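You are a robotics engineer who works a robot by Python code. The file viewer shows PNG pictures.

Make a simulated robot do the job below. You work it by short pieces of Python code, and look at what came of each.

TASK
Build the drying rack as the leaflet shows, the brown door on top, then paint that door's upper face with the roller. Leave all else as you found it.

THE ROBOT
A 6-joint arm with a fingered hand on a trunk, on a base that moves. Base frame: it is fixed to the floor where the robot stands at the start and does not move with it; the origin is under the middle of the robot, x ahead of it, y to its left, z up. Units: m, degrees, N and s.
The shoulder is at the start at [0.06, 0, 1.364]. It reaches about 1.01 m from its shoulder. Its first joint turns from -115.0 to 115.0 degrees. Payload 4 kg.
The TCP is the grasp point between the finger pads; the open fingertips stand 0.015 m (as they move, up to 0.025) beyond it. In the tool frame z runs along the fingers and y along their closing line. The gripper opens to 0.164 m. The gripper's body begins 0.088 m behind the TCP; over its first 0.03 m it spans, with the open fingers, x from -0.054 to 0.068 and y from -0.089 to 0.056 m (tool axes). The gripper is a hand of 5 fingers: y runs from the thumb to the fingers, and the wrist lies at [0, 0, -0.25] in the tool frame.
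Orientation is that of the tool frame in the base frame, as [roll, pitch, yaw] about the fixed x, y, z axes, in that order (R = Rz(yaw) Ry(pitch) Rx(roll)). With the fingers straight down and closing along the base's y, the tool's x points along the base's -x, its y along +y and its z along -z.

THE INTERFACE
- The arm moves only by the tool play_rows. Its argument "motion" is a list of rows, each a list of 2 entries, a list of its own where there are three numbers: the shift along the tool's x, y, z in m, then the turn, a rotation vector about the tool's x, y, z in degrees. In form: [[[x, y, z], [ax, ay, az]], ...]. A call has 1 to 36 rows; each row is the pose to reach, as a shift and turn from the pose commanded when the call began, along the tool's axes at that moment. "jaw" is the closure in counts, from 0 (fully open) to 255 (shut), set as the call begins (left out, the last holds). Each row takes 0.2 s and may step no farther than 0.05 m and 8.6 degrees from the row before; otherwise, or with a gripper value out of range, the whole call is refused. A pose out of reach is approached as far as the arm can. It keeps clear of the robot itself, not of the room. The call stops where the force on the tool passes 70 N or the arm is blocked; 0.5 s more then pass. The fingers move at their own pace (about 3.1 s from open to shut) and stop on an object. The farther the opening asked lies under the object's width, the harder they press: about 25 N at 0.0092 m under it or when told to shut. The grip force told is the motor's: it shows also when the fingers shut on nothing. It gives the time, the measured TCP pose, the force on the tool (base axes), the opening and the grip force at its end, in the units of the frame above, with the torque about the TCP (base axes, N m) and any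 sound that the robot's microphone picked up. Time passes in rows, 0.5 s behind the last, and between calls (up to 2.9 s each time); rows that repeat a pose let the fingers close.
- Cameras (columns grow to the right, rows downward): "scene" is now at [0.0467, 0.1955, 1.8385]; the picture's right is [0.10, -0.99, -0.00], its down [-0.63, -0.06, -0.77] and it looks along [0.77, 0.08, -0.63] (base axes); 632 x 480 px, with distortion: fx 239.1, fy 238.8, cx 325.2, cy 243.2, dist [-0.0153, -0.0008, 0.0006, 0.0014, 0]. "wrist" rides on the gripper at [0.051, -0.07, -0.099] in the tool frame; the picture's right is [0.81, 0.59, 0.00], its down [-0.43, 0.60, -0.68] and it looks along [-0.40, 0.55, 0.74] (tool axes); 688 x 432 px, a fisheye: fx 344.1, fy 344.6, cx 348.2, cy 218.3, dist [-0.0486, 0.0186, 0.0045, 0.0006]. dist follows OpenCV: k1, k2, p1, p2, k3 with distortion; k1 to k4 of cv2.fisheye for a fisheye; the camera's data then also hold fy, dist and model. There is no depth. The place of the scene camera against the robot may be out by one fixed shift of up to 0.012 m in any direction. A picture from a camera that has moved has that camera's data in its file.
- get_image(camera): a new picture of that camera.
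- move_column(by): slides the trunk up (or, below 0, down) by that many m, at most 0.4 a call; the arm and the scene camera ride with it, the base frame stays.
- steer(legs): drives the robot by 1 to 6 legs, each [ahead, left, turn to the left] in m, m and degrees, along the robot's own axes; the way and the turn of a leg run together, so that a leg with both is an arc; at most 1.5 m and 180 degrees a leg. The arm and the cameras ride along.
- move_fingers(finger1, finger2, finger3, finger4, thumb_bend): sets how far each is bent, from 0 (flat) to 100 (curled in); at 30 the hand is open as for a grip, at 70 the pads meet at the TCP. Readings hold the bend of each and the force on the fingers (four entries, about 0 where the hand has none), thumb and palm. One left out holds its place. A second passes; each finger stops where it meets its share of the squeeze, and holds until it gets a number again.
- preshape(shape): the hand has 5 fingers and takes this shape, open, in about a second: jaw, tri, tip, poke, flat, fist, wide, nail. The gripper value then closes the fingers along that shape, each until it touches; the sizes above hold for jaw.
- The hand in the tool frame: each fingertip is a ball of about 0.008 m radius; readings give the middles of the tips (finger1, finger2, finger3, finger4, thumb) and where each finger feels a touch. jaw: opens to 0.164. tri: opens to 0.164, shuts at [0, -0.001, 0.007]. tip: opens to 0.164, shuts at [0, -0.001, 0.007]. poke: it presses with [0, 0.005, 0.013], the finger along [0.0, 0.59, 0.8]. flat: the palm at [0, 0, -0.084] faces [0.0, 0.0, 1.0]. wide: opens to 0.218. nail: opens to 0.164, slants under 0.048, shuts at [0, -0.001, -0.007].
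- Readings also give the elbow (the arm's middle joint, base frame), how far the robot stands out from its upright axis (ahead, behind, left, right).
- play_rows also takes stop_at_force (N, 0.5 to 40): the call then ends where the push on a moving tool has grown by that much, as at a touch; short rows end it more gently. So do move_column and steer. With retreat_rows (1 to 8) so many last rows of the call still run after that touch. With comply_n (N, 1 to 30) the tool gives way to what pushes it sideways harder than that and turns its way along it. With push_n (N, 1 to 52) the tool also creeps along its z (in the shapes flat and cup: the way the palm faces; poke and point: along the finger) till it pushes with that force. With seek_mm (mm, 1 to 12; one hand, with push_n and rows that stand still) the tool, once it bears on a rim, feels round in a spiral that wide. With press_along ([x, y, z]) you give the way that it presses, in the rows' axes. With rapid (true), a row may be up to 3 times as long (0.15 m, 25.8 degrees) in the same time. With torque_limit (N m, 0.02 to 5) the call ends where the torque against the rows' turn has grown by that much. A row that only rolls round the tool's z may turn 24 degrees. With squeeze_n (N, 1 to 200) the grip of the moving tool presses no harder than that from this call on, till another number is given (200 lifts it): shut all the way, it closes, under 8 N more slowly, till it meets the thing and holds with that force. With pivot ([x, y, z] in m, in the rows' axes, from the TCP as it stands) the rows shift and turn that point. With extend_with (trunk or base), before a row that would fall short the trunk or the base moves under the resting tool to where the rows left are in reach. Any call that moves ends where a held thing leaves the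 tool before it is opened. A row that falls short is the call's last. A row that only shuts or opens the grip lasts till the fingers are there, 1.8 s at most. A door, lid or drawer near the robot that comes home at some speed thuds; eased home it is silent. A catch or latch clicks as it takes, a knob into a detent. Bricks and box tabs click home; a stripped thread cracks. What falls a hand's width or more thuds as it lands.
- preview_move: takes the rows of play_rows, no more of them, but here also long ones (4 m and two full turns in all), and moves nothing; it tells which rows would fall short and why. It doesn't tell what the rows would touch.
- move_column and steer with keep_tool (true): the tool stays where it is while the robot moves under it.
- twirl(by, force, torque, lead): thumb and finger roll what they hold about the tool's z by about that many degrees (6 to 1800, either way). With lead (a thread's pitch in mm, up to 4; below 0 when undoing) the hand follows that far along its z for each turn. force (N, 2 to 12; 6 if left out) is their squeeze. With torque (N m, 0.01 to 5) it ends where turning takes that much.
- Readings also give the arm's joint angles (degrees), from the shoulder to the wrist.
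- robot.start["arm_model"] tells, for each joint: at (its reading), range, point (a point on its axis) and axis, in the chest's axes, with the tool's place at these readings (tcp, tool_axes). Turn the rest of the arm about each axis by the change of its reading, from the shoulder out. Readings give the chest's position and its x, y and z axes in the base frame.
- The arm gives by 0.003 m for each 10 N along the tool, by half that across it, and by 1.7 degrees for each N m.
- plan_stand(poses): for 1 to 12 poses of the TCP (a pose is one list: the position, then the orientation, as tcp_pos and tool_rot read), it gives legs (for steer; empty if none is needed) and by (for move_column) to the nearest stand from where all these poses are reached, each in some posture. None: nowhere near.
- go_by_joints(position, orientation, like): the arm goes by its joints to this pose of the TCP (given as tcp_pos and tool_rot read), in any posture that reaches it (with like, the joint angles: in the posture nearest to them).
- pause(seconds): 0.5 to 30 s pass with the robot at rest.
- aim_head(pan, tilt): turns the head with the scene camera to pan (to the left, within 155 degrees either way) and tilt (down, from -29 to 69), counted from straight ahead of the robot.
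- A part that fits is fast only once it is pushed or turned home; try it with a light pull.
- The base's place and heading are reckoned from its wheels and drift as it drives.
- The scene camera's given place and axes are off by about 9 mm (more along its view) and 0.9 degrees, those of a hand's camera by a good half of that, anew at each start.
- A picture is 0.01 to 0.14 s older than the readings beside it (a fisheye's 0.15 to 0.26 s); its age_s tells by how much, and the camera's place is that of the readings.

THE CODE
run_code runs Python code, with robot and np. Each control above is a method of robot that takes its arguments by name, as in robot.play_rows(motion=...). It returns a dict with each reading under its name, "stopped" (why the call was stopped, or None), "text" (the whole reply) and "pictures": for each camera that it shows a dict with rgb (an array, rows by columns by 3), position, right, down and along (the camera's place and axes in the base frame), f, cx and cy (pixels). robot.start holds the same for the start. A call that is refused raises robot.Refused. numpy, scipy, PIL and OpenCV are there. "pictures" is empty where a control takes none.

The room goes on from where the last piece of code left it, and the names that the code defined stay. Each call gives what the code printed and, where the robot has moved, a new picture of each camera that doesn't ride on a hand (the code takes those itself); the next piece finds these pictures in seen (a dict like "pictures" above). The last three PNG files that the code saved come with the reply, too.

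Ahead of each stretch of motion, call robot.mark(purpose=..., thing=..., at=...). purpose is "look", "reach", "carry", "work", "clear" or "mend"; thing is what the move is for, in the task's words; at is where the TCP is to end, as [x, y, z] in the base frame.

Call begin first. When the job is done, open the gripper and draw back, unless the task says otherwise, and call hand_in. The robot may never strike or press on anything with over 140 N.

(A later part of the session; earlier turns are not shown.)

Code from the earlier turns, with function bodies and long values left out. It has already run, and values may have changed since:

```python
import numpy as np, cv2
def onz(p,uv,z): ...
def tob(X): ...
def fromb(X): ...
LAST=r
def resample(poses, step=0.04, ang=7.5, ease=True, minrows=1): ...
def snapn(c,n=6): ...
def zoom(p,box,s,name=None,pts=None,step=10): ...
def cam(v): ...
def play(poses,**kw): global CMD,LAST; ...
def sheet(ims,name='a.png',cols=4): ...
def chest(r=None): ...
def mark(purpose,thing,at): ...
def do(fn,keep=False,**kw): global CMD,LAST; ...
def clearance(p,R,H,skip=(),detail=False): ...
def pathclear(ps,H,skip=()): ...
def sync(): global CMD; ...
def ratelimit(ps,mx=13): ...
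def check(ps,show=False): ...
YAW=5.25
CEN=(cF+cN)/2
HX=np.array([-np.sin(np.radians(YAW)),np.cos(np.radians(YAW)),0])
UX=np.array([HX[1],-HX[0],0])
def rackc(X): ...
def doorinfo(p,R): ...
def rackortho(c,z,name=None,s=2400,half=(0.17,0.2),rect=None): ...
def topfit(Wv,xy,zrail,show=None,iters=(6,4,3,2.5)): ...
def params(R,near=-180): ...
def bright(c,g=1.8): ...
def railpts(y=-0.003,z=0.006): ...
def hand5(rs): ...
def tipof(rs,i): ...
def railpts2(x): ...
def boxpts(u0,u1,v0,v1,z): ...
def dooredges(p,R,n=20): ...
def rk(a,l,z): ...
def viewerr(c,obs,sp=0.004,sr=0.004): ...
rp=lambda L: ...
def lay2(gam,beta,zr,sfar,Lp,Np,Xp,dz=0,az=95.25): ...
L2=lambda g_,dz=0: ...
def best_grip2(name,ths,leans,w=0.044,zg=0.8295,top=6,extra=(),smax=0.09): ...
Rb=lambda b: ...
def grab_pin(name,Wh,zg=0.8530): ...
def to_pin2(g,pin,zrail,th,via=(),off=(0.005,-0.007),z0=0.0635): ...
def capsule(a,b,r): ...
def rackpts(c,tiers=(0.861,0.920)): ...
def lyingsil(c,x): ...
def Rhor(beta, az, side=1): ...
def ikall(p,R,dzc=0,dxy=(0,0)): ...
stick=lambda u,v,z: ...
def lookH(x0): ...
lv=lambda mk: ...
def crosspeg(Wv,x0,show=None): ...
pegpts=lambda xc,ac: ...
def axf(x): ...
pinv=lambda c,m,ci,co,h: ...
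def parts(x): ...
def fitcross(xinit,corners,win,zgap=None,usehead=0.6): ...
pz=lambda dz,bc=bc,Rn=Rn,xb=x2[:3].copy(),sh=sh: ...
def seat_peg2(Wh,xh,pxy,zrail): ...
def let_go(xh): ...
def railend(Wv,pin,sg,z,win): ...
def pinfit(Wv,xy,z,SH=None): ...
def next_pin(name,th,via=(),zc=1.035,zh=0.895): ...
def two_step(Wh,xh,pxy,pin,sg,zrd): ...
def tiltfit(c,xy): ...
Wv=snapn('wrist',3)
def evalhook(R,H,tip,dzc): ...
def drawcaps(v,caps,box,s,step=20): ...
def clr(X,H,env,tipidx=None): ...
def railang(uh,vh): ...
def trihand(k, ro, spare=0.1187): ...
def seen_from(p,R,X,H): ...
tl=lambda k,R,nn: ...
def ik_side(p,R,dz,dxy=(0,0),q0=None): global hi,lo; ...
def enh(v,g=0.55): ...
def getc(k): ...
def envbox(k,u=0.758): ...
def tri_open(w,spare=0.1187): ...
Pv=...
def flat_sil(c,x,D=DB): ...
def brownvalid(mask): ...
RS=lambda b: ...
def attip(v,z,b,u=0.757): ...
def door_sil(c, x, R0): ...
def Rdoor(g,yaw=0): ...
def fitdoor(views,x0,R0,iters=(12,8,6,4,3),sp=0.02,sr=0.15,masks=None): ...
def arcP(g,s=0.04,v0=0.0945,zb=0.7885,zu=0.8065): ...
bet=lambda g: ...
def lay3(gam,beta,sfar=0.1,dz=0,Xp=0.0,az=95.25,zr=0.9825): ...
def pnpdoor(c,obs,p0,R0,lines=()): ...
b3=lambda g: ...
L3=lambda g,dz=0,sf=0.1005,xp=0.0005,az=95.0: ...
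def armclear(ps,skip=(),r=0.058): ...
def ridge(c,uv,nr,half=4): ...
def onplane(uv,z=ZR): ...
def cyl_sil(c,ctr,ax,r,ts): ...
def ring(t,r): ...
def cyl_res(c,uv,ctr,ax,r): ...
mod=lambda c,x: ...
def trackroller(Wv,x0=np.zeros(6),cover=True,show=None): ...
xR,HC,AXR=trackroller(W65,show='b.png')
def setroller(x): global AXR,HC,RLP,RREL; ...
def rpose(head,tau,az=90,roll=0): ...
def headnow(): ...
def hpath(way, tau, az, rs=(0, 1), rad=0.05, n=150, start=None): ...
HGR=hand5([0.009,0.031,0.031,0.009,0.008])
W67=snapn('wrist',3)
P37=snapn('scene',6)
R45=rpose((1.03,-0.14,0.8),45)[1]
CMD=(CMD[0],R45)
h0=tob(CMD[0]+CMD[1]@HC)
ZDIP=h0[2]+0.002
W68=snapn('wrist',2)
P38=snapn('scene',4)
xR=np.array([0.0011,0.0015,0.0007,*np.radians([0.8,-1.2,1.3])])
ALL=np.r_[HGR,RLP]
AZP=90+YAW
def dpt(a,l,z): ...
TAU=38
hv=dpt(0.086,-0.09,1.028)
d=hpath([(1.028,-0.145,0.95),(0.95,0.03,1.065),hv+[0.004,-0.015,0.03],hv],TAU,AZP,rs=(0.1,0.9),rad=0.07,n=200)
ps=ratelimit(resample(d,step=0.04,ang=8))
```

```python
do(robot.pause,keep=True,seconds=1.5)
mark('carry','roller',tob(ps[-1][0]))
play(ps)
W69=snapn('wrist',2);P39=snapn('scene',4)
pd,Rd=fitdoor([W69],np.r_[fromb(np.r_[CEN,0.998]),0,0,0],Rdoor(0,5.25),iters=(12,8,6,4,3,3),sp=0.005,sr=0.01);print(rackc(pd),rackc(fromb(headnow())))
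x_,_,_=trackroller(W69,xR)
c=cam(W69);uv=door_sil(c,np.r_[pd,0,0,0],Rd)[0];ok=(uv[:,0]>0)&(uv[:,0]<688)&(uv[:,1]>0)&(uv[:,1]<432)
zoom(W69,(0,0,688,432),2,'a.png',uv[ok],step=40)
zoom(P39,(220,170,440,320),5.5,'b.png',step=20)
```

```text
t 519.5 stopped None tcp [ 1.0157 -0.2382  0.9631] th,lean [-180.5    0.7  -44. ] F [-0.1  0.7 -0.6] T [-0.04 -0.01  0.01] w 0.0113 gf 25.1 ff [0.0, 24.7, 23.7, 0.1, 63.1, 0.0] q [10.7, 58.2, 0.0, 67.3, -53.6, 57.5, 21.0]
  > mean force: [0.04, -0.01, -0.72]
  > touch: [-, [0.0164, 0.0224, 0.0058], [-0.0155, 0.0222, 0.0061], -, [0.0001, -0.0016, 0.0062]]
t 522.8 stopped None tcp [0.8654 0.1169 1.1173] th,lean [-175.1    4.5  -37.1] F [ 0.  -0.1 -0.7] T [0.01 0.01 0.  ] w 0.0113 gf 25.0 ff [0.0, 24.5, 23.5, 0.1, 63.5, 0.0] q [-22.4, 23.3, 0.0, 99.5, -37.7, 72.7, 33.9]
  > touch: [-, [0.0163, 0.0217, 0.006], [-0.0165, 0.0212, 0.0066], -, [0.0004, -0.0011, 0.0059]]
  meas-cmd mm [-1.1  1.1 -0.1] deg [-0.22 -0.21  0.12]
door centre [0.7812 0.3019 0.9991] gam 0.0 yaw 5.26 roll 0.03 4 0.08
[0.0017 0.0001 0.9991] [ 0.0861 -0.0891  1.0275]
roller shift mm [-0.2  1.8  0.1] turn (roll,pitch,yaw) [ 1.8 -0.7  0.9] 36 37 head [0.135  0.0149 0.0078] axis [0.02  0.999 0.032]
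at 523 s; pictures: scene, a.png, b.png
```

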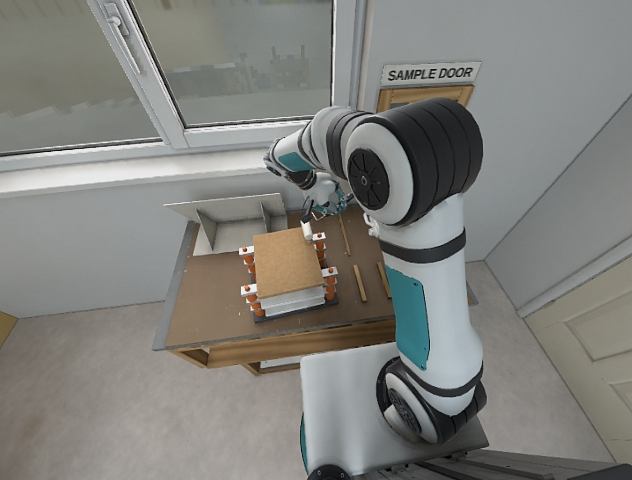

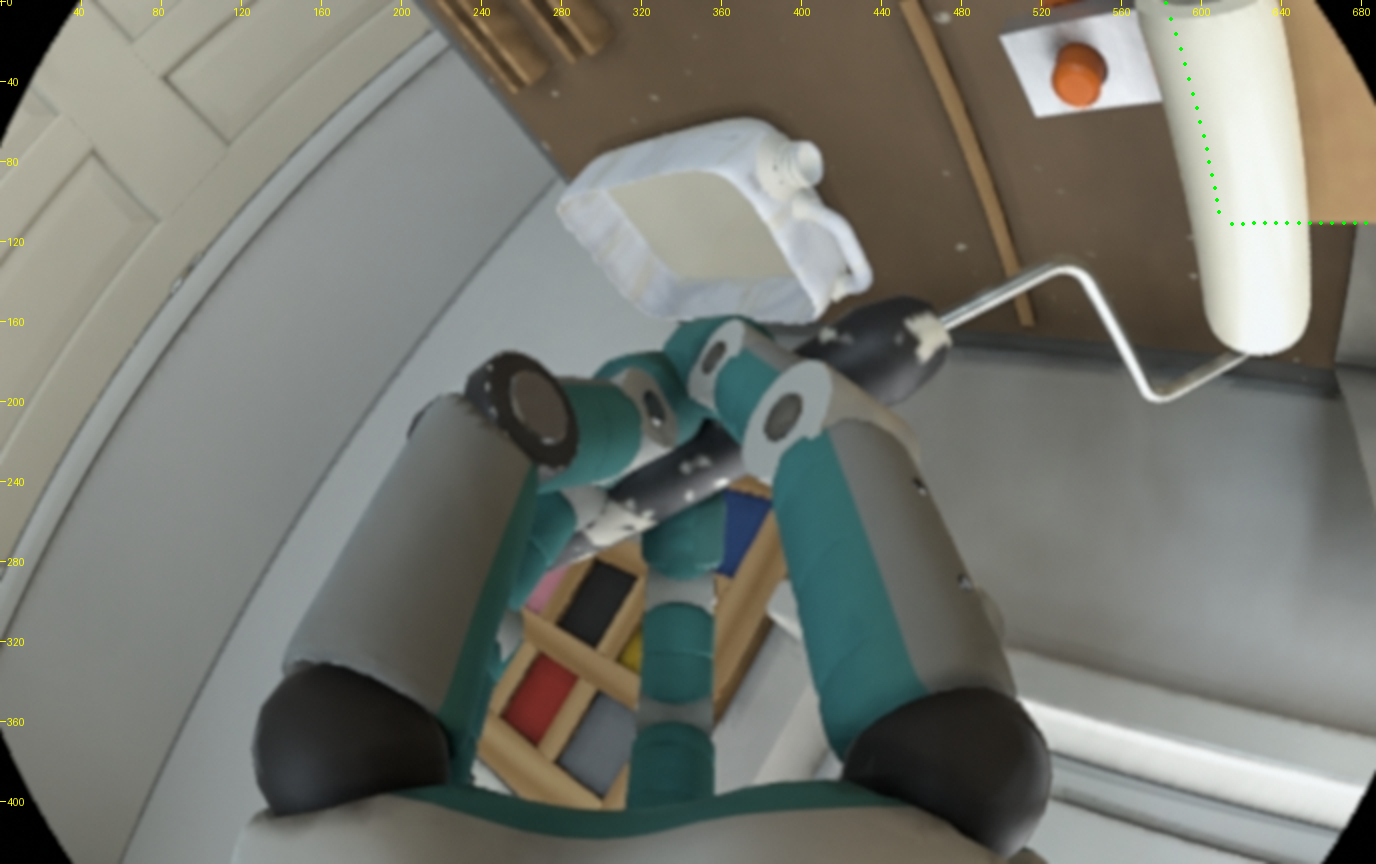

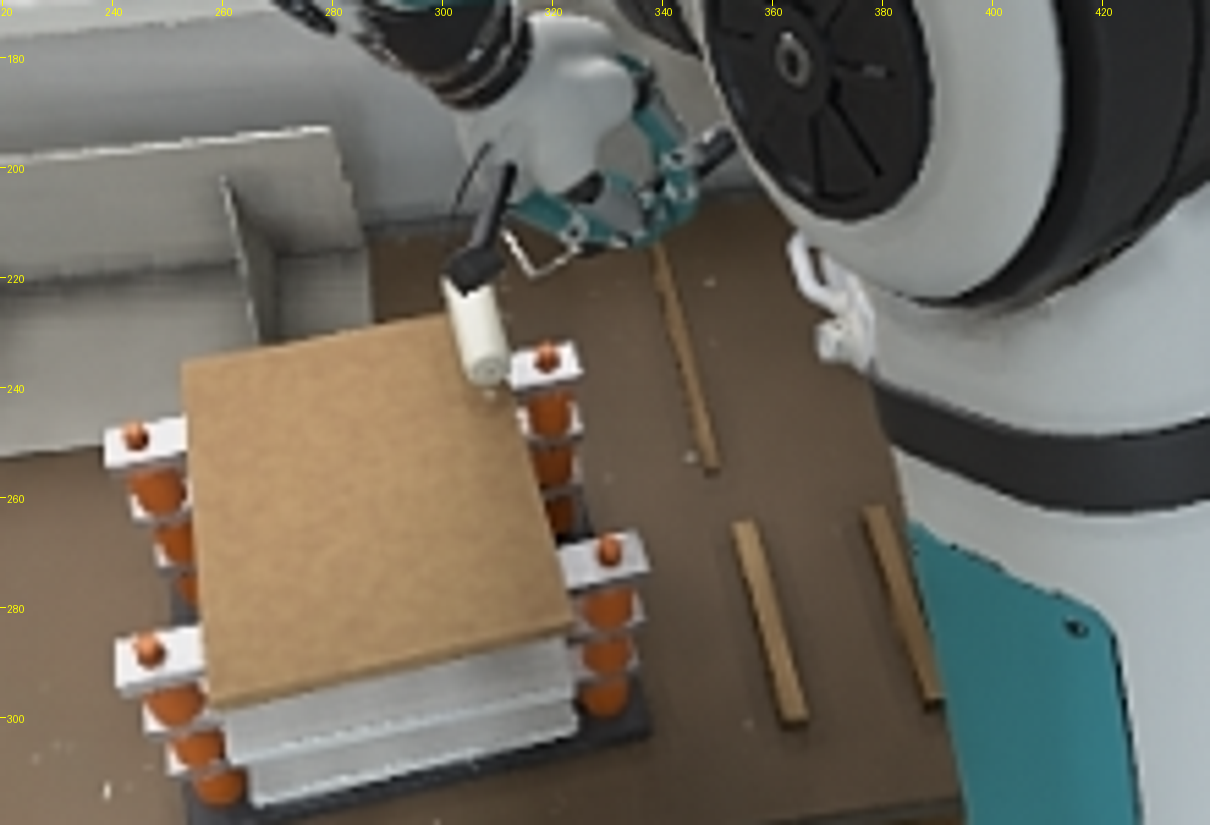

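```python
xR=(xR+x_)/2;setroller(xR);RPT=rpose(hv,TAU,AZP)[1]
mark('work','brown door',tob(rpose(dpt(0.086,0.102,1.011),TAU,AZP)[0]))
ps=[rpose(dpt(0.086,-0.091,z),TAU,AZP) for z in (1.023,1.018,1.0145,1.012,1.0095,1.007,1.0045)]
play(ps,stop_at_force=1.8)
print(rackc(fromb(headnow())))
def stroke(pts,step=0.016,n_push=2.0):
    # pts: list of (a,l) for the head; height as commanded now
    global CMD
    sync();CMD=(CMD[0],RPT);h=rackc(CMD[0]+CMD[1]@HC);z=h[2];P=[np.array([h[0]-0.001,h[1]])]+[np.array(p,float) for p in pts];ps=[]
    for a,b in zip(P[:-1],P[1:]):
        L=np.linalg.norm(b-a);n=max(1,int(np.ceil(L/step+0.6)));w=np.ones(n)
        if n>2: w[0]=0.7;w[-1]=0.55
        for t in np.cumsum(w)/w.sum(): q=a+(b-a)*t;ps.append(rpose(dpt(q[0],q[1],z),TAU,AZP))
    assert len(ps)<=36 and check(ps)<1
    play(ps,push_n=n_push,press_along=(RPT.T@np.array([0,0,-1.])).round(4).tolist())
    print('head',rackc(fromb(headnow())),LAST.get('touch'))
if LAST['stopped']:
    stroke([(0.086,-0.101),(0.086,0.101)])
W70=snapn('wrist',2);P40=snapn('scene',6)
zoom(W70,(0,0,688,432),2,'a.png',step=40)
rackortho(cam(P40),0.9995,'b.png')
```

```text
t 524.9 stopped stopped in row 7: the force on the tool changed by as much as was asked; the commanded pose now lies on the row's line, as far along as the tool got tcp [0.8652 0.1164 1.0995] th,lean [-175.3    4.6  -36.7] F [ 0.2 -0.2  0.6] T [ 0.14  0.08 -0.04] w 0.0112 gf 25.4 ff [0.0, 24.4, 23.7, 0.0, 65.0, 0.0] q [-22.3, 24.6, 0.0, 100.5, -38.1, 70.4, 35.5]
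  > touch: [-, [0.0161, 0.0222, 0.0054], [-0.0162, 0.0221, 0.006], -, [-0.0003, -0.0006, 0.0062]]
  > stopped in row 7: the force on the tool changed by as much as was asked; the commanded pose now lies on the row's line, as far along as the tool got
[ 0.0861 -0.089   1.0115]
sync [ 1.5 -1.5 -1.4]
rows 16 ik err 13.4 q min [-39.  25.   0.  84. -39.  70.  35.] max [-21.  35.   0. 101. -32.  81.  44.] max step 2.0
Traceback (most recent call last):
  File "code279", line 18, in <module>
    stroke([(0.086,-0.101),(0.086,0.101)])
    ~~~~~~^^^^^^^^^^^^^^^^^^^^^^^^^^^^^^^^
  File "code279", line 14, in stroke
    assert len(ps)<=36 and check(ps)<1
           ^^^^^^^^^^^^^^^^^^^^^^^^^^^
AssertionError
at 526 s; pictures: scene
```

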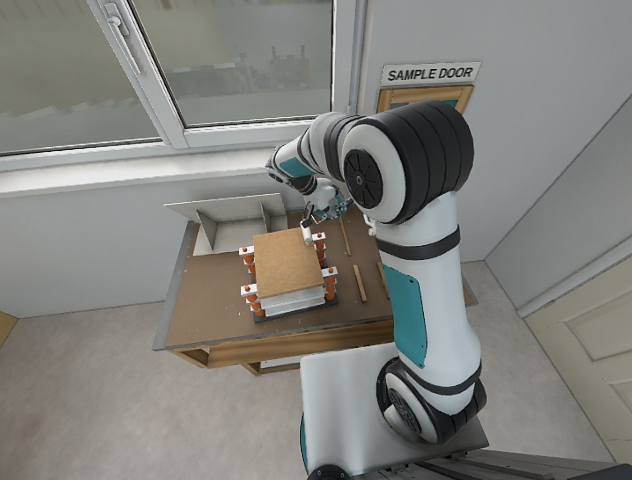

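```python
c0,C0=chest()
for tau in (26,29,32):
    print(tau,[ik_side(*rpose(dpt(a,l,1.012),tau,AZP),0) for a in (0.086,-0.086) for l in (0.1,)],ik_side(*rpose(dpt(-0.086,-0.1,1.012),tau+7,AZP),0))
TAUL=lambda l:np.interp(l,[-0.09,0.1],[38,29])
def stroke(pts,step=0.016,n_push=2.0,do_sync=True):
    global CMD
    if do_sync: sync()
    l0=rackc(CMD[0]+CMD[1]@HC)[1];R_=rpose(hv,TAUL(l0),AZP)[1];CMD=(CMD[0],R_)
    h=rackc(CMD[0]+CMD[1]@HC);z=h[2];P=[np.array([h[0]-0.001,h[1]])]+[np.array(p,float) for p in pts];ps=[]
    for a,b in zip(P[:-1],P[1:]):
        L=np.linalg.norm(b-a);n=max(1,int(np.ceil(L/step+0.6)));w=np.ones(n)
        if n>2: w[0]=0.7;w[-1]=0.55
        for t in np.cumsum(w)/w.sum(): q=a+(b-a)*t;ps.append(rpose(dpt(q[0],q[1],z),TAUL(q[1]),AZP))
    assert len(ps)<=36 and check(ps)<1
    play(ps,push_n=n_push,press_along=(R_.T@np.array([0,0,-1.])).round(4).tolist())
    print('head',rackc(fromb(headnow())),LAST.get('touch'))
stroke([(0.086,-0.101),(0.086,0.101)],do_sync=False)
W70=snapn('wrist',2);P40=snapn('scene',6)
zoom(W70,(0,0,688,432),2,'a.png',step=40)
rackortho(cam(P40),0.9995,'b.png')
```

```text
26 [[-35, 32, 89, -24, 73, 39], [-45, 12, 118, -22, 67, 52]] [-25, 0, 133, -35, 62, 41]
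29 [[-36, 33, 87, -26, 76, 41], [-47, 13, 116, -23, 71, 53]] [-27, 1, 132, -37, 65, 43]
32 [[-37, 34, 85, -28, 79, 42], [-48, 15, 115, -24, 74, 55]] [-29, 2, 131, -38, 68, 46]
rows 16 ik err 0.0 q min [-36.  25.   0.  87. -39.  70.  35.] max [-21.  33.   0. 101. -26.  75.  41.] max step 1.0
t 529.5 stopped None tcp [0.8493 0.2946 1.0835] th,lean [-175.4    4.2  -28.3] F [ 0.3  0.3 -1. ] T [ 0.03 -0.02 -0.01] w 0.0111 gf 24.8 ff [0.0, 24.1, 23.5, 0.1, 66.0, 0.0] q [-36.1, 32.7, 0.0, 87.1, -25.9, 75.7, 41.2]
  > touch: [-, [0.0159, 0.0222, 0.0056], [-0.0161, 0.0216, 0.0058], -, [-0.0003, -0.0012, 0.0062]]
head [0.0869 0.1016 1.0117] [None, [0.0159, 0.0222, 0.0056], [-0.0161, 0.0216, 0.0058], None, [-0.0003, -0.0012, 0.0062]]
at 530 s; pictures: scene, a.png, b.png
```

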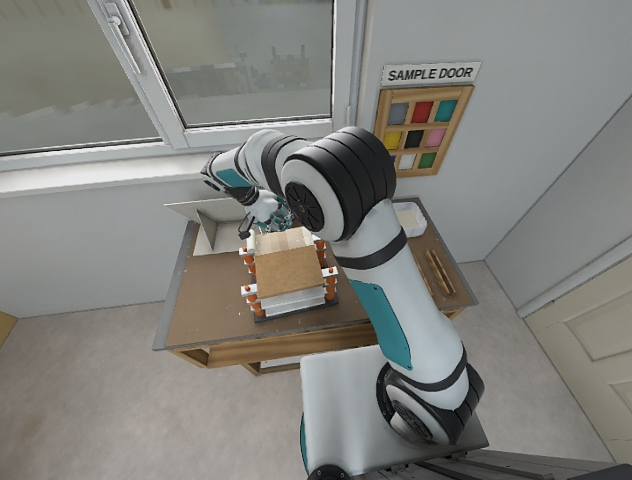

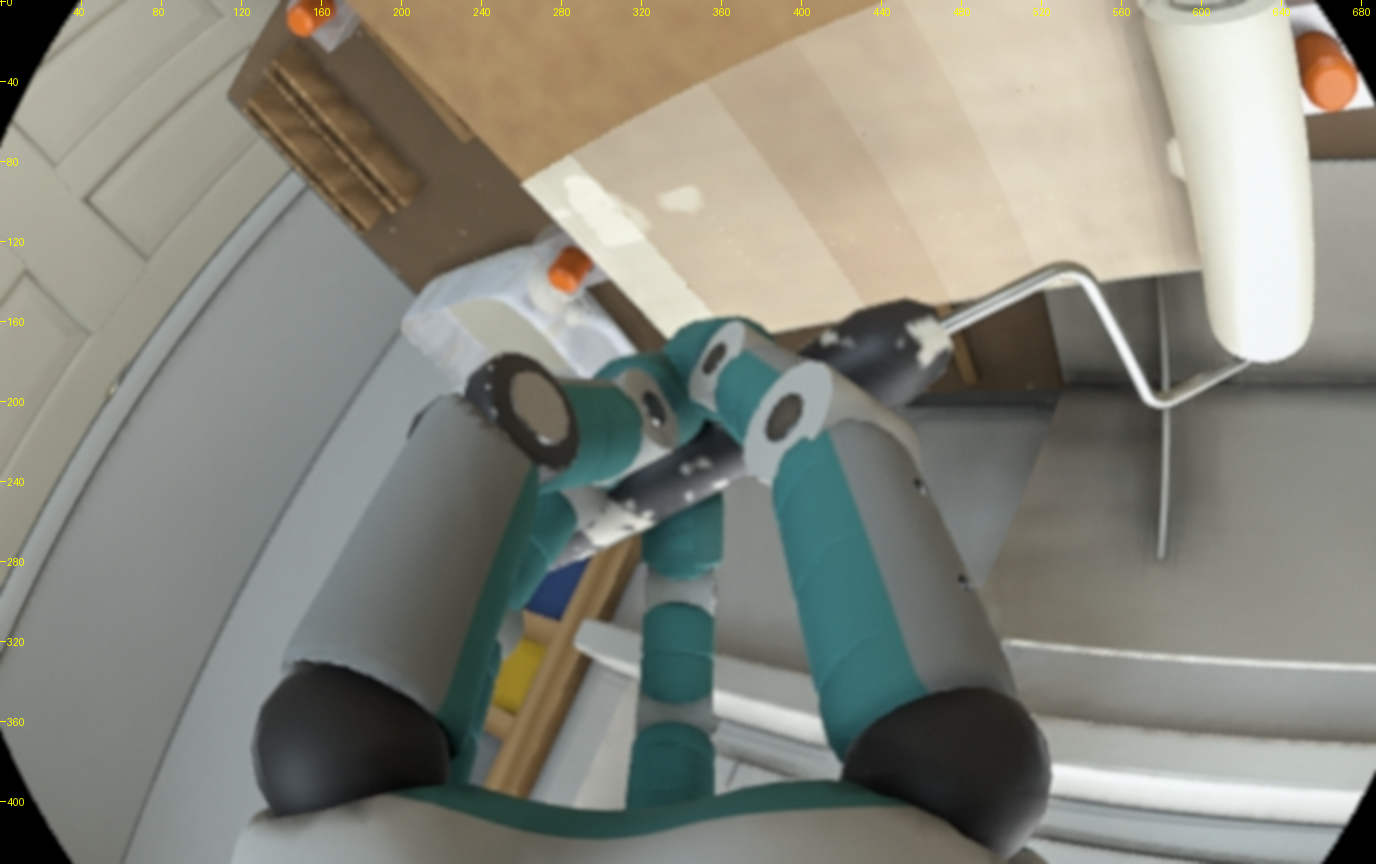

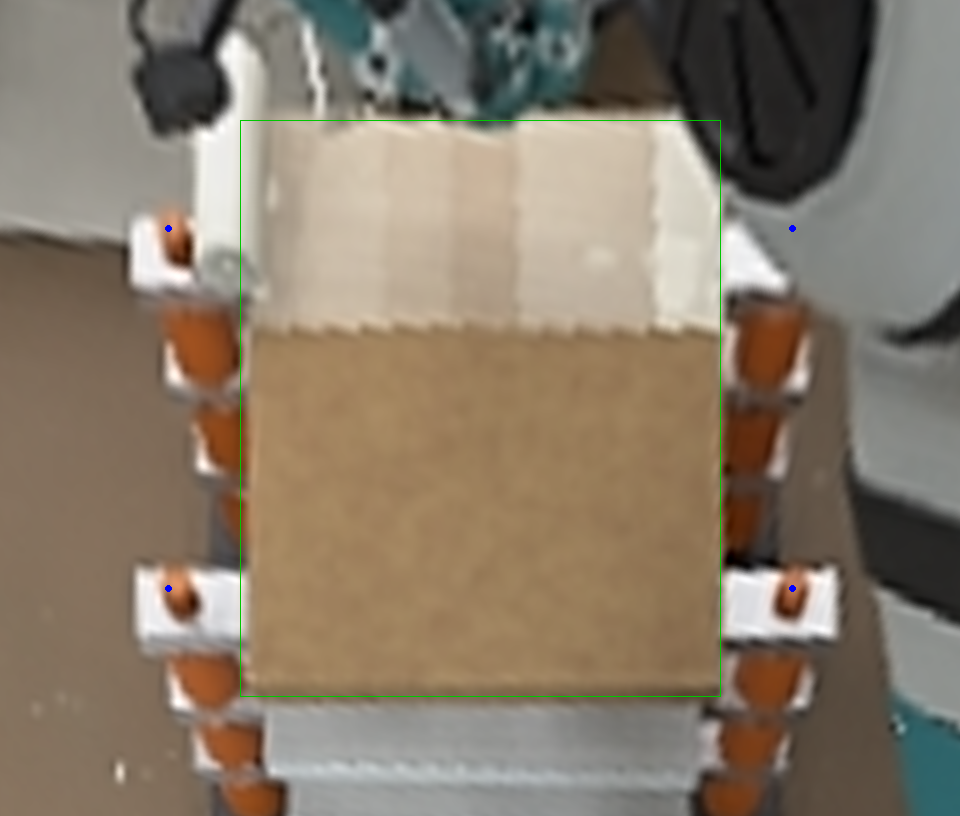

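```python
c=cam(W70)
for uv in ((261,92),(285,77.5),(353,41),(438,0),(335,167),(380,167),(480,144),(598,135.5)): print(uv,rackc(onz(c,[uv],0.9995)[0]).round(4))
rackortho(c,0.9995,'a.png',s=3200,half=(0.15,0.17))
x_,_,_=trackroller(W70,xR)
```

```text
(261, 92) [ 0.0331 -0.1013  0.9995]
(285, 77.5) [ 0.0332 -0.0733  0.9995]
(353, 41) [ 0.0335 -0.0156  0.9995]
(438, 0) [0.0321 0.0355 0.9995]
(335, 167) [ 0.1135 -0.0987  0.9995]
(380, 167) [ 0.122  -0.0607  0.9995]
(480, 144) [0.1175 0.0166 0.9995]
(598, 135.5) [0.123  0.086  0.9995]
roller shift mm [-0.2  1.6  0.3] turn (roll,pitch,yaw) [2.2 0.1 1.4] 36 36 head [0.135  0.0159 0.006 ] axis [0.011 0.999 0.038]
at 530 s; pictures: a.png
```

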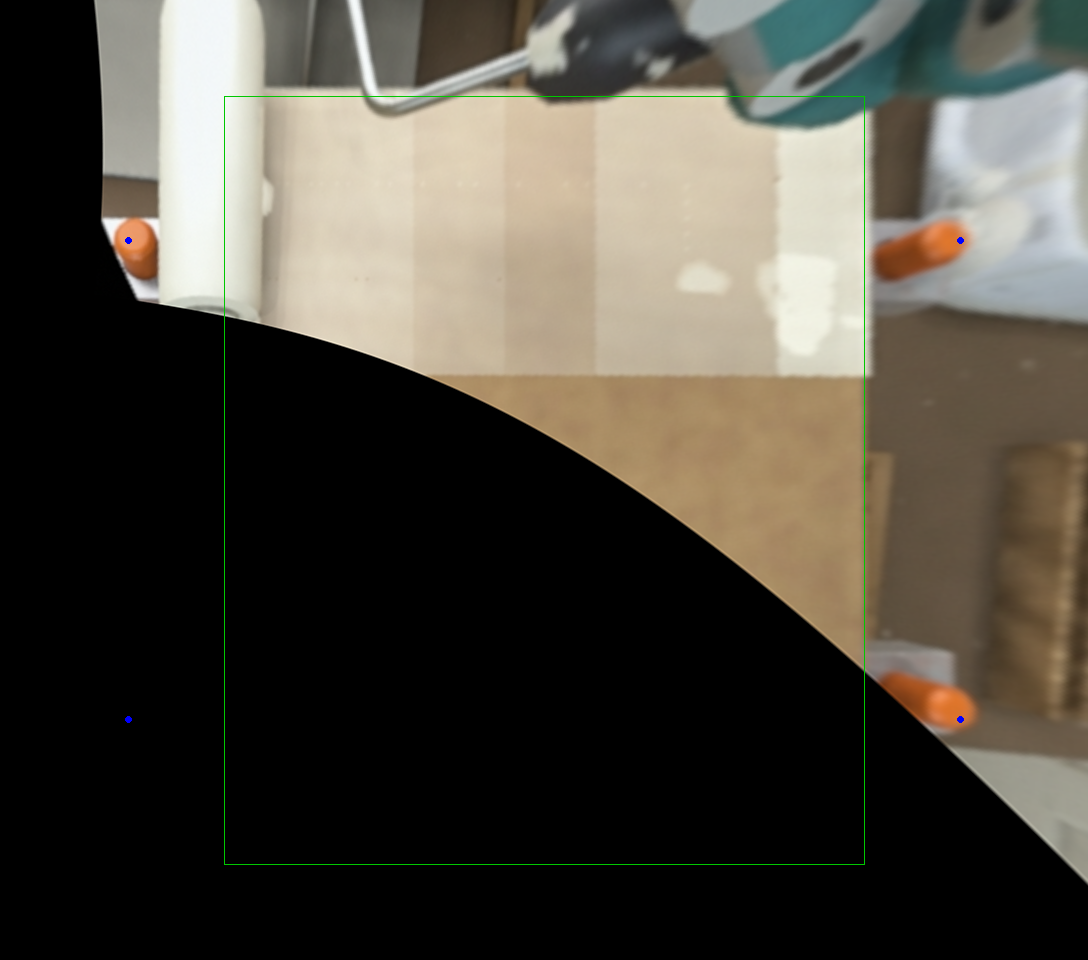

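```python
xR=(xR+x_)/2;setroller(xR)
LL,LRt=0.098,-0.100;ZT=1.0105
def hop(a,l,z=None):
    global CMD
    sync();h=rackc(CMD[0]+CMD[1]@HC);z=ZT if z is None else z
    a0,l0=h[0]-0.001,h[1];li=np.clip(l,-0.093,0.091)
    pts=[(a0,(l0+li)/2,h[2]+0.008),(a0+(a-a0)*0.22,li,z+0.017),(a0+(a-a0)*0.6,li,z+0.019),(a0+(a-a0)*0.9,li,z+0.014),(a,(l+li)/2,z+0.006),(a,l,z)]
    ps=[rpose(dpt(*q),TAUL(q[1]),AZP) for q in pts];assert check(ps)<1;play(ps)
def look(n=1):
    global Wv,Pv
    Wv=snapn('wrist',2);Pv=snapn('scene',6)
    sheet([rackortho(cam(Pv),1.001,s=2000),rackortho(cam(Wv),0.9995,s=2000)],'a.png',2);zoom(Wv,(0,0,688,432),1.6,'b.png',step=40)
mark('work','brown door',tob(rpose(dpt(-0.075,LL,ZT),29,AZP)[0]))
hop(0.005,LL-0.003)
stroke([(0.005,LRt)],n_push=2.5,do_sync=False)
hop(-0.075,LRt+0.003)
stroke([(-0.075,LL)],n_push=2.5,do_sync=False)
look()
```

```text
sync [ 0.6 -0.9  0.1]
rows 6 ik err 0.0 q min [-40.  22.   0.  87. -27.  72.  40.] max [-36.  33.   0. 103. -26.  76.  47.] max step 6.0
t 532.2 stopped None tcp [0.769  0.2811 1.0825] th,lean [-174.9    4.2  -28.5] F [ 1.2 -0.3  0.3] T [ 0.12  0.03 -0.02] w 0.0111 gf 25.3 ff [0.1, 24.0, 24.2, 0.0, 67.4, 0.0] q [-40.2, 22.6, 0.0, 103.1, -25.6, 72.1, 46.6]
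  > touch: [-, [0.0167, 0.0221, 0.0058], [-0.0161, 0.0218, 0.0062], -, [0.0, -0.0008, 0.0054]]
  meas-cmd mm [-0.8  0.2  0.3] deg [0.29 0.34 0.1 ]
rows 13 ik err 0.0 q min [-40.  14.   0. 103. -40.  67.  41.] max [-24.  23.   0. 117. -26.  72.  47.] max step 1.0
t 535.4 stopped None tcp [0.7866 0.1007 1.0981] th,lean [-174.7    5.1  -37.3] F [-0.5  1.   0.8] T [0.11 0.04 0.02] w 0.0112 gf 25.4 ff [0.0, 23.7, 24.2, 0.0, 68.7, 0.0] q [-24.4, 13.7, 0.0, 116.8, -39.3, 67.2, 40.2]
  > touch: [-, [0.0162, 0.0215, 0.006], [-0.0164, 0.0221, 0.0058], -, [-0.0002, -0.001, 0.006]]
head [ 0.0056 -0.0978  1.0101] [None, [0.0162, 0.0215, 0.006], [-0.0164, 0.0221, 0.0058], None, [-0.0002, -0.001, 0.006]]
sync [-0.1 -1.5 -1.6]
rows 6 ik err 0.0 q min [-29.   3.   0. 116. -39.  67.  40.] max [-24.  14.   0. 130. -38.  70.  45.] max step 5.0
t 537.1 stopped None tcp [0.7053 0.0941 1.0991] th,lean [-174.6    5.6  -37.9] F [-0.4 -0.1  0.2] T [0.07 0.08 0.01] w 0.0112 gf 25.2 ff [0.0, 23.6, 24.3, 0.0, 69.8, 0.0] q [-29.1, 3.3, 0.0, 130.1, -38.8, 67.5, 45.5]
  > touch: [-, [0.0162, 0.0213, 0.0056], [-0.0163, 0.0208, 0.0062], -, [-0.0005, -0.0013, 0.0066]]
  meas-cmd mm [-1.2 -0.5  0.2] deg [-0.32 -0.08  0.31]
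rows 13 ik err 0.0 q min [-46.   4.   0. 115. -39.  67.  45.] max [-29.  15.   0. 130. -24.  71.  53.] max step 2.0
t 540.1 stopped None tcp [0.6882 0.2759 1.0819] th,lean [-175.2    4.6  -29. ] F [-0.2  0.1 -0.9] T [ 0.01  0.05 -0.03] w 0.0112 gf 24.8 ff [0.1, 24.3, 24.3, 0.0, 71.4, 0.0] q [-46.4, 14.1, 0.0, 115.5, -24.4, 70.8, 53.6]
  > touch: [-, [0.0163, 0.0217, 0.0063], [-0.0166, 0.0217, 0.0055], -, [0.0002, -0.0012, 0.0063]]
head [-0.0754  0.0972  1.0098] [None, [0.0163, 0.0217, 0.0063], [-0.0166, 0.0217, 0.0055], None, [0.0002, -0.0012, 0.0063]]
at 540 s; pictures: scene, a.png, b.png
```

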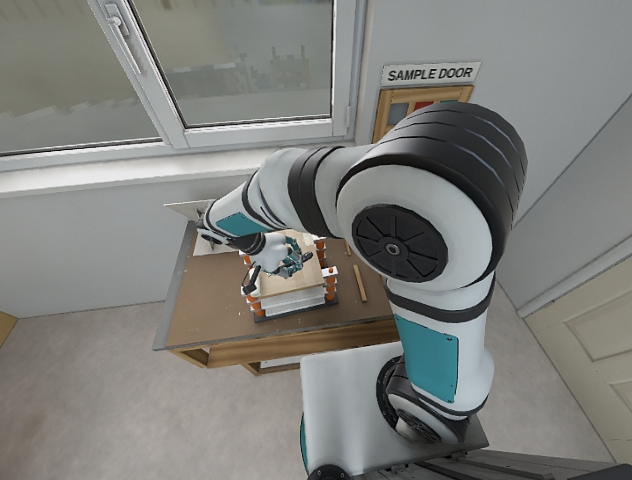

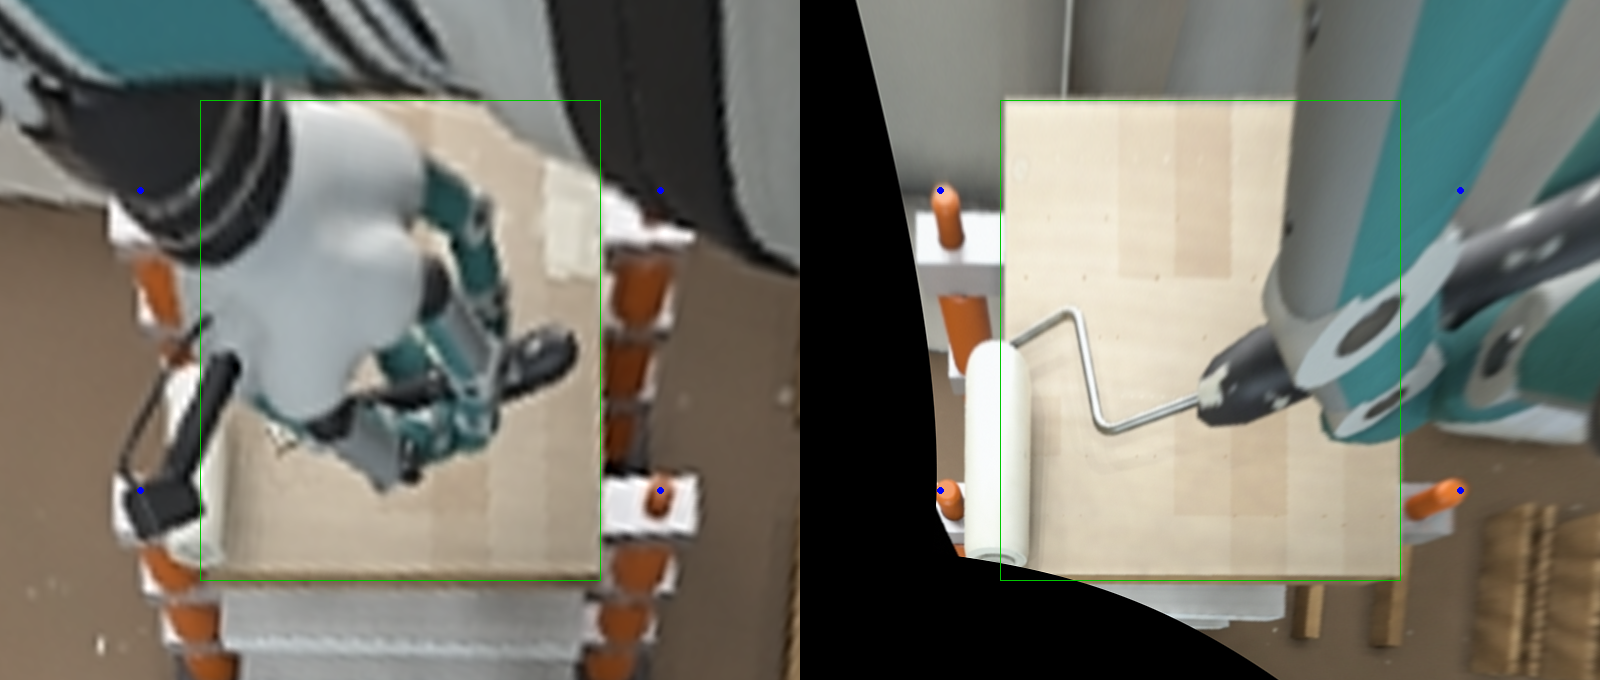

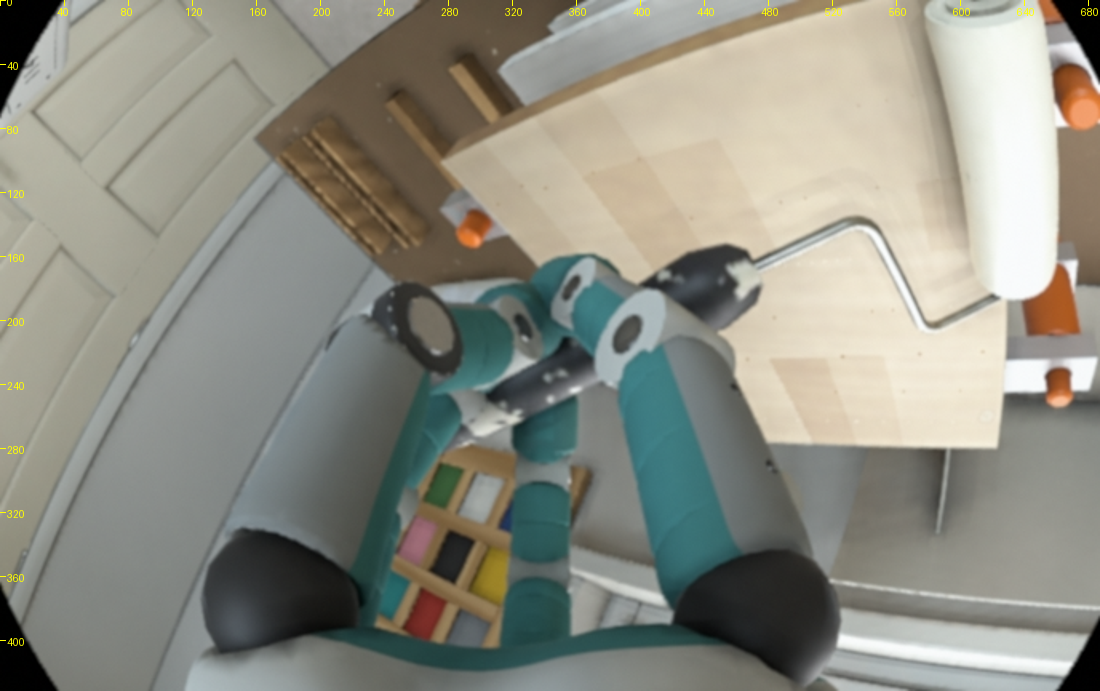

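```python
mark('work','brown door',tob(rpose(dpt(0.086,LRt,ZT),38,AZP)[0]))
sync();CMD=(CMD[0],CMD[1])
stroke([(-0.075,LRt)],n_push=3.5,do_sync=False)
ZT=1.0085
hop(0.005,LRt+0.003)
stroke([(0.005,LL)],n_push=3.5,do_sync=False)
x_,_,_=trackroller(snapn('wrist',1),xR)
look()
```

```text
sync [ 1.2  0.  -0.2]
rows 13 ik err 0.0 q min [-46.   3.   0. 115. -39.  67.  45.] max [-28.  14.   0. 130. -24.  71.  53.] max step 2.0
t 543.4 stopped None tcp [0.7052 0.0906 1.094 ] th,lean [-175.     5.4  -37.2] F [0.3 0.2 1.1] T [0.2  0.08 0.01] w 0.0113 gf 25.5 ff [0.1, 23.8, 25.3, 0.0, 72.4, 0.0] q [-28.4, 3.4, 0.0, 130.6, -38.8, 66.3, 45.6]
  > touch: [-, [0.0165, 0.0219, 0.006], [-0.0168, 0.0223, 0.0066], -, [-0.0006, -0.0011, 0.0065]]
head [-0.0754 -0.1003  1.0063] [None, [0.0165, 0.0219, 0.006], [-0.0168, 0.0223, 0.0066], None, [-0.0006, -0.0011, 0.0065]]
sync [ 1.3  1.2 -0.8]
rows 6 ik err 0.0 q min [-29.   3.   0. 116. -40.  66.  40.] max [-25.  14.   0. 130. -38.  69.  46.] max step 5.0
t 545.1 stopped None tcp [0.7854 0.1013 1.0978] th,lean [-175.1    5.2  -38. ] F [-0.6 -0.1  0.5] T [0.13 0.05 0.  ] w 0.0112 gf 24.8 ff [0.0, 23.8, 25.6, 0.0, 73.5, 0.0] q [-25.0, 14.0, 0.0, 116.7, -39.8, 67.9, 41.4]
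  > touch: [-, [0.0164, 0.0224, 0.0064], [-0.0168, 0.0218, 0.0063], -, [-0.0003, -0.0005, 0.0061]]
  meas-cmd mm [-0.7 -0.6  0.9] deg [-0.43 -0.01 -0.15]
rows 13 ik err 0.0 q min [-40.  14.   0. 103. -40.  68.  41.] max [-25.  23.   0. 116. -26.  72.  47.] max step 1.0
t 548.7 stopped None tcp [0.7692 0.2827 1.0798] th,lean [-175.1    4.5  -29. ] F [-0.5  0.2  0.6] T [0.05 0.05 0.  ] w 0.0113 gf 25.1 ff [0.0, 23.4, 25.6, 0.0, 73.8, 0.0] q [-40.6, 23.0, 0.0, 102.9, -26.1, 72.2, 47.5]
  > touch: [-, [0.0162, 0.022, 0.0065], [-0.0164, 0.0223, 0.0058], -, [0.0001, -0.0004, 0.0059]]
head [0.0057 0.0966 1.0077] [None, [0.0162, 0.022, 0.0065], [-0.0164, 0.0223, 0.0058], None, [0.0001, -0.0004, 0.0059]]
roller shift mm [-4.1  1.3  0.3] turn (roll,pitch,yaw) [ 0.5  4.  -2.5] 7 32 head [ 0.1307  0.0065 -0.0031] axis [0.078 0.997 0.005]
at 549 s; pictures: scene, a.png, b.png
```

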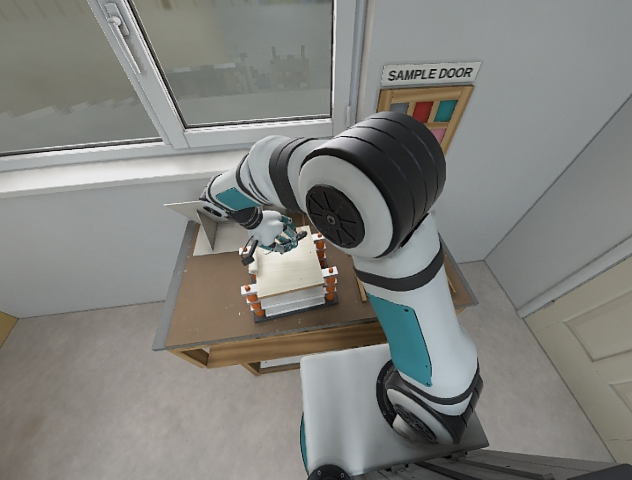

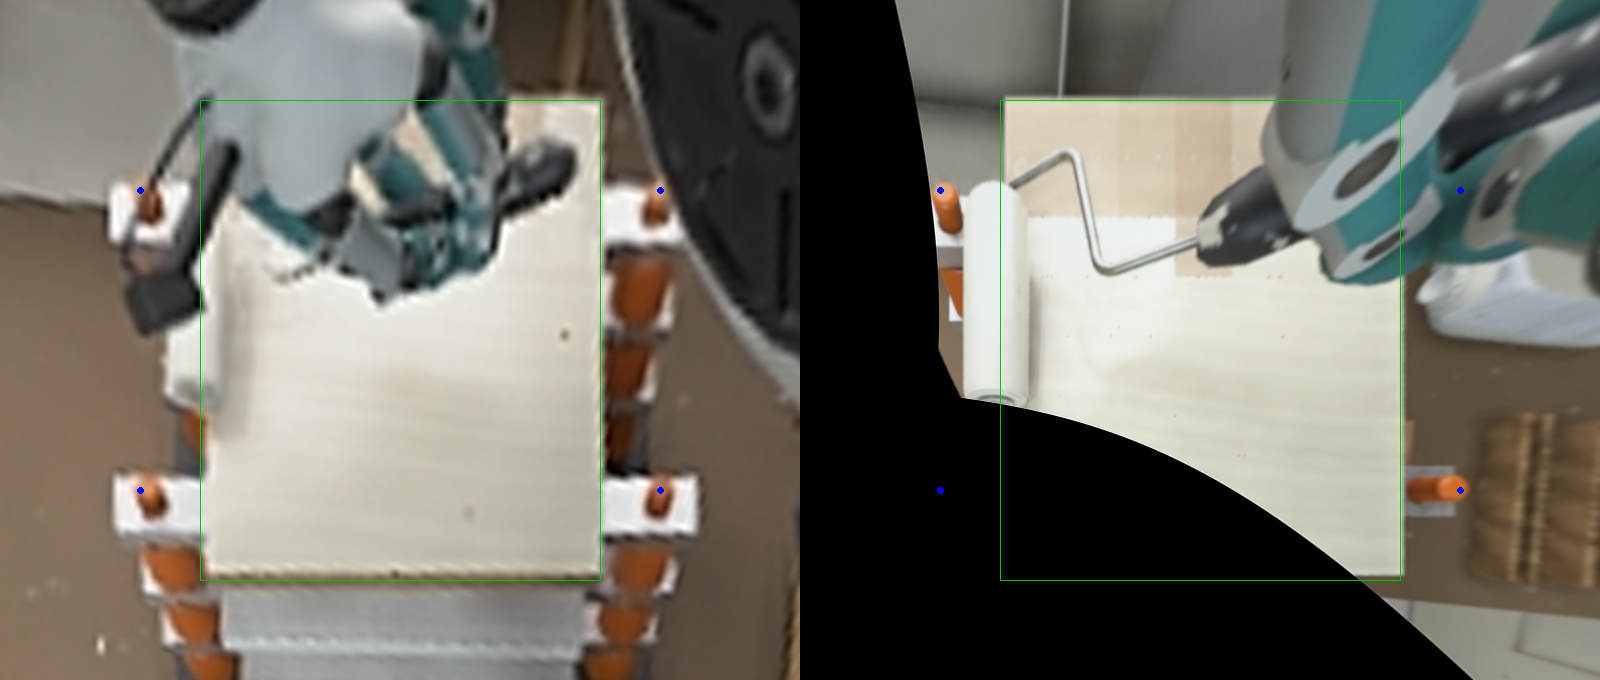

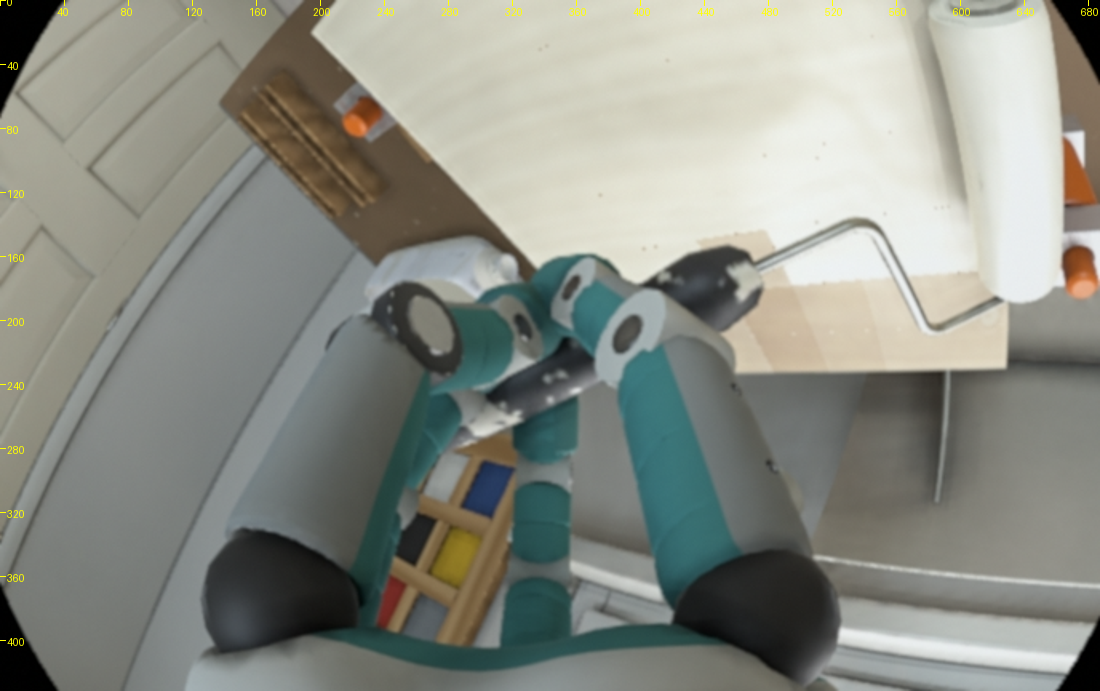

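```python
ZT=1.0075
hop(0.084,LL-0.003)
stroke([(0.084,LRt)],n_push=3.5,do_sync=False)
look()
```

```text
sync [-0.   0.6  0.4]
rows 6 ik err 0.0 q min [-41.  22.   0.  88. -27.  72.  41.] max [-36.  33.   0. 103. -26.  76.  47.] max step 6.0
t 550.4 stopped None tcp [0.8486 0.2885 1.0805] th,lean [-175.1    4.5  -29. ] F [-0.5  0.   0.4] T [0.12 0.05 0.02] w 0.0113 gf 25.1 ff [0.0, 23.2, 26.2, 0.1, 74.5, 0.1] q [-36.1, 32.5, 0.0, 88.3, -26.9, 75.1, 41.6]
  > touch: [-, [0.016, 0.0224, 0.0059], [-0.0159, 0.0225, 0.0058], -, [0.0003, -0.0014, 0.0052]]
  meas-cmd mm [0.2 0.3 1.3] deg [-0.19 -0.05 -0.01]
rows 13 ik err 0.0 q min [-36.  24.   0.  88. -40.  69.  36.] max [-22.  33.   0. 102. -27.  75.  41.] max step 1.0
t 553.9 stopped None tcp [0.8654 0.1053 1.0914] th,lean [-174.9    5.3  -37.4] F [1.5 0.2 0.8] T [0.11 0.07 0.  ] w 0.0113 gf 25.0 ff [0.0, 21.2, 26.7, 0.0, 74.9, 0.0] q [-21.7, 24.4, 0.0, 102.3, -39.7, 68.8, 36.3]
  > touch: [-, [0.0157, 0.0216, 0.0053], [-0.0159, 0.022, 0.0061], -, [-0.0006, -0.0009, 0.0049]]
head [ 0.0851 -0.1006  1.0033] [None, [0.0157, 0.0216, 0.0053], [-0.0159, 0.022, 0.0061], None, [-0.0006, -0.0009, 0.0049]]
at 555 s; pictures: scene, a.png, b.png
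```

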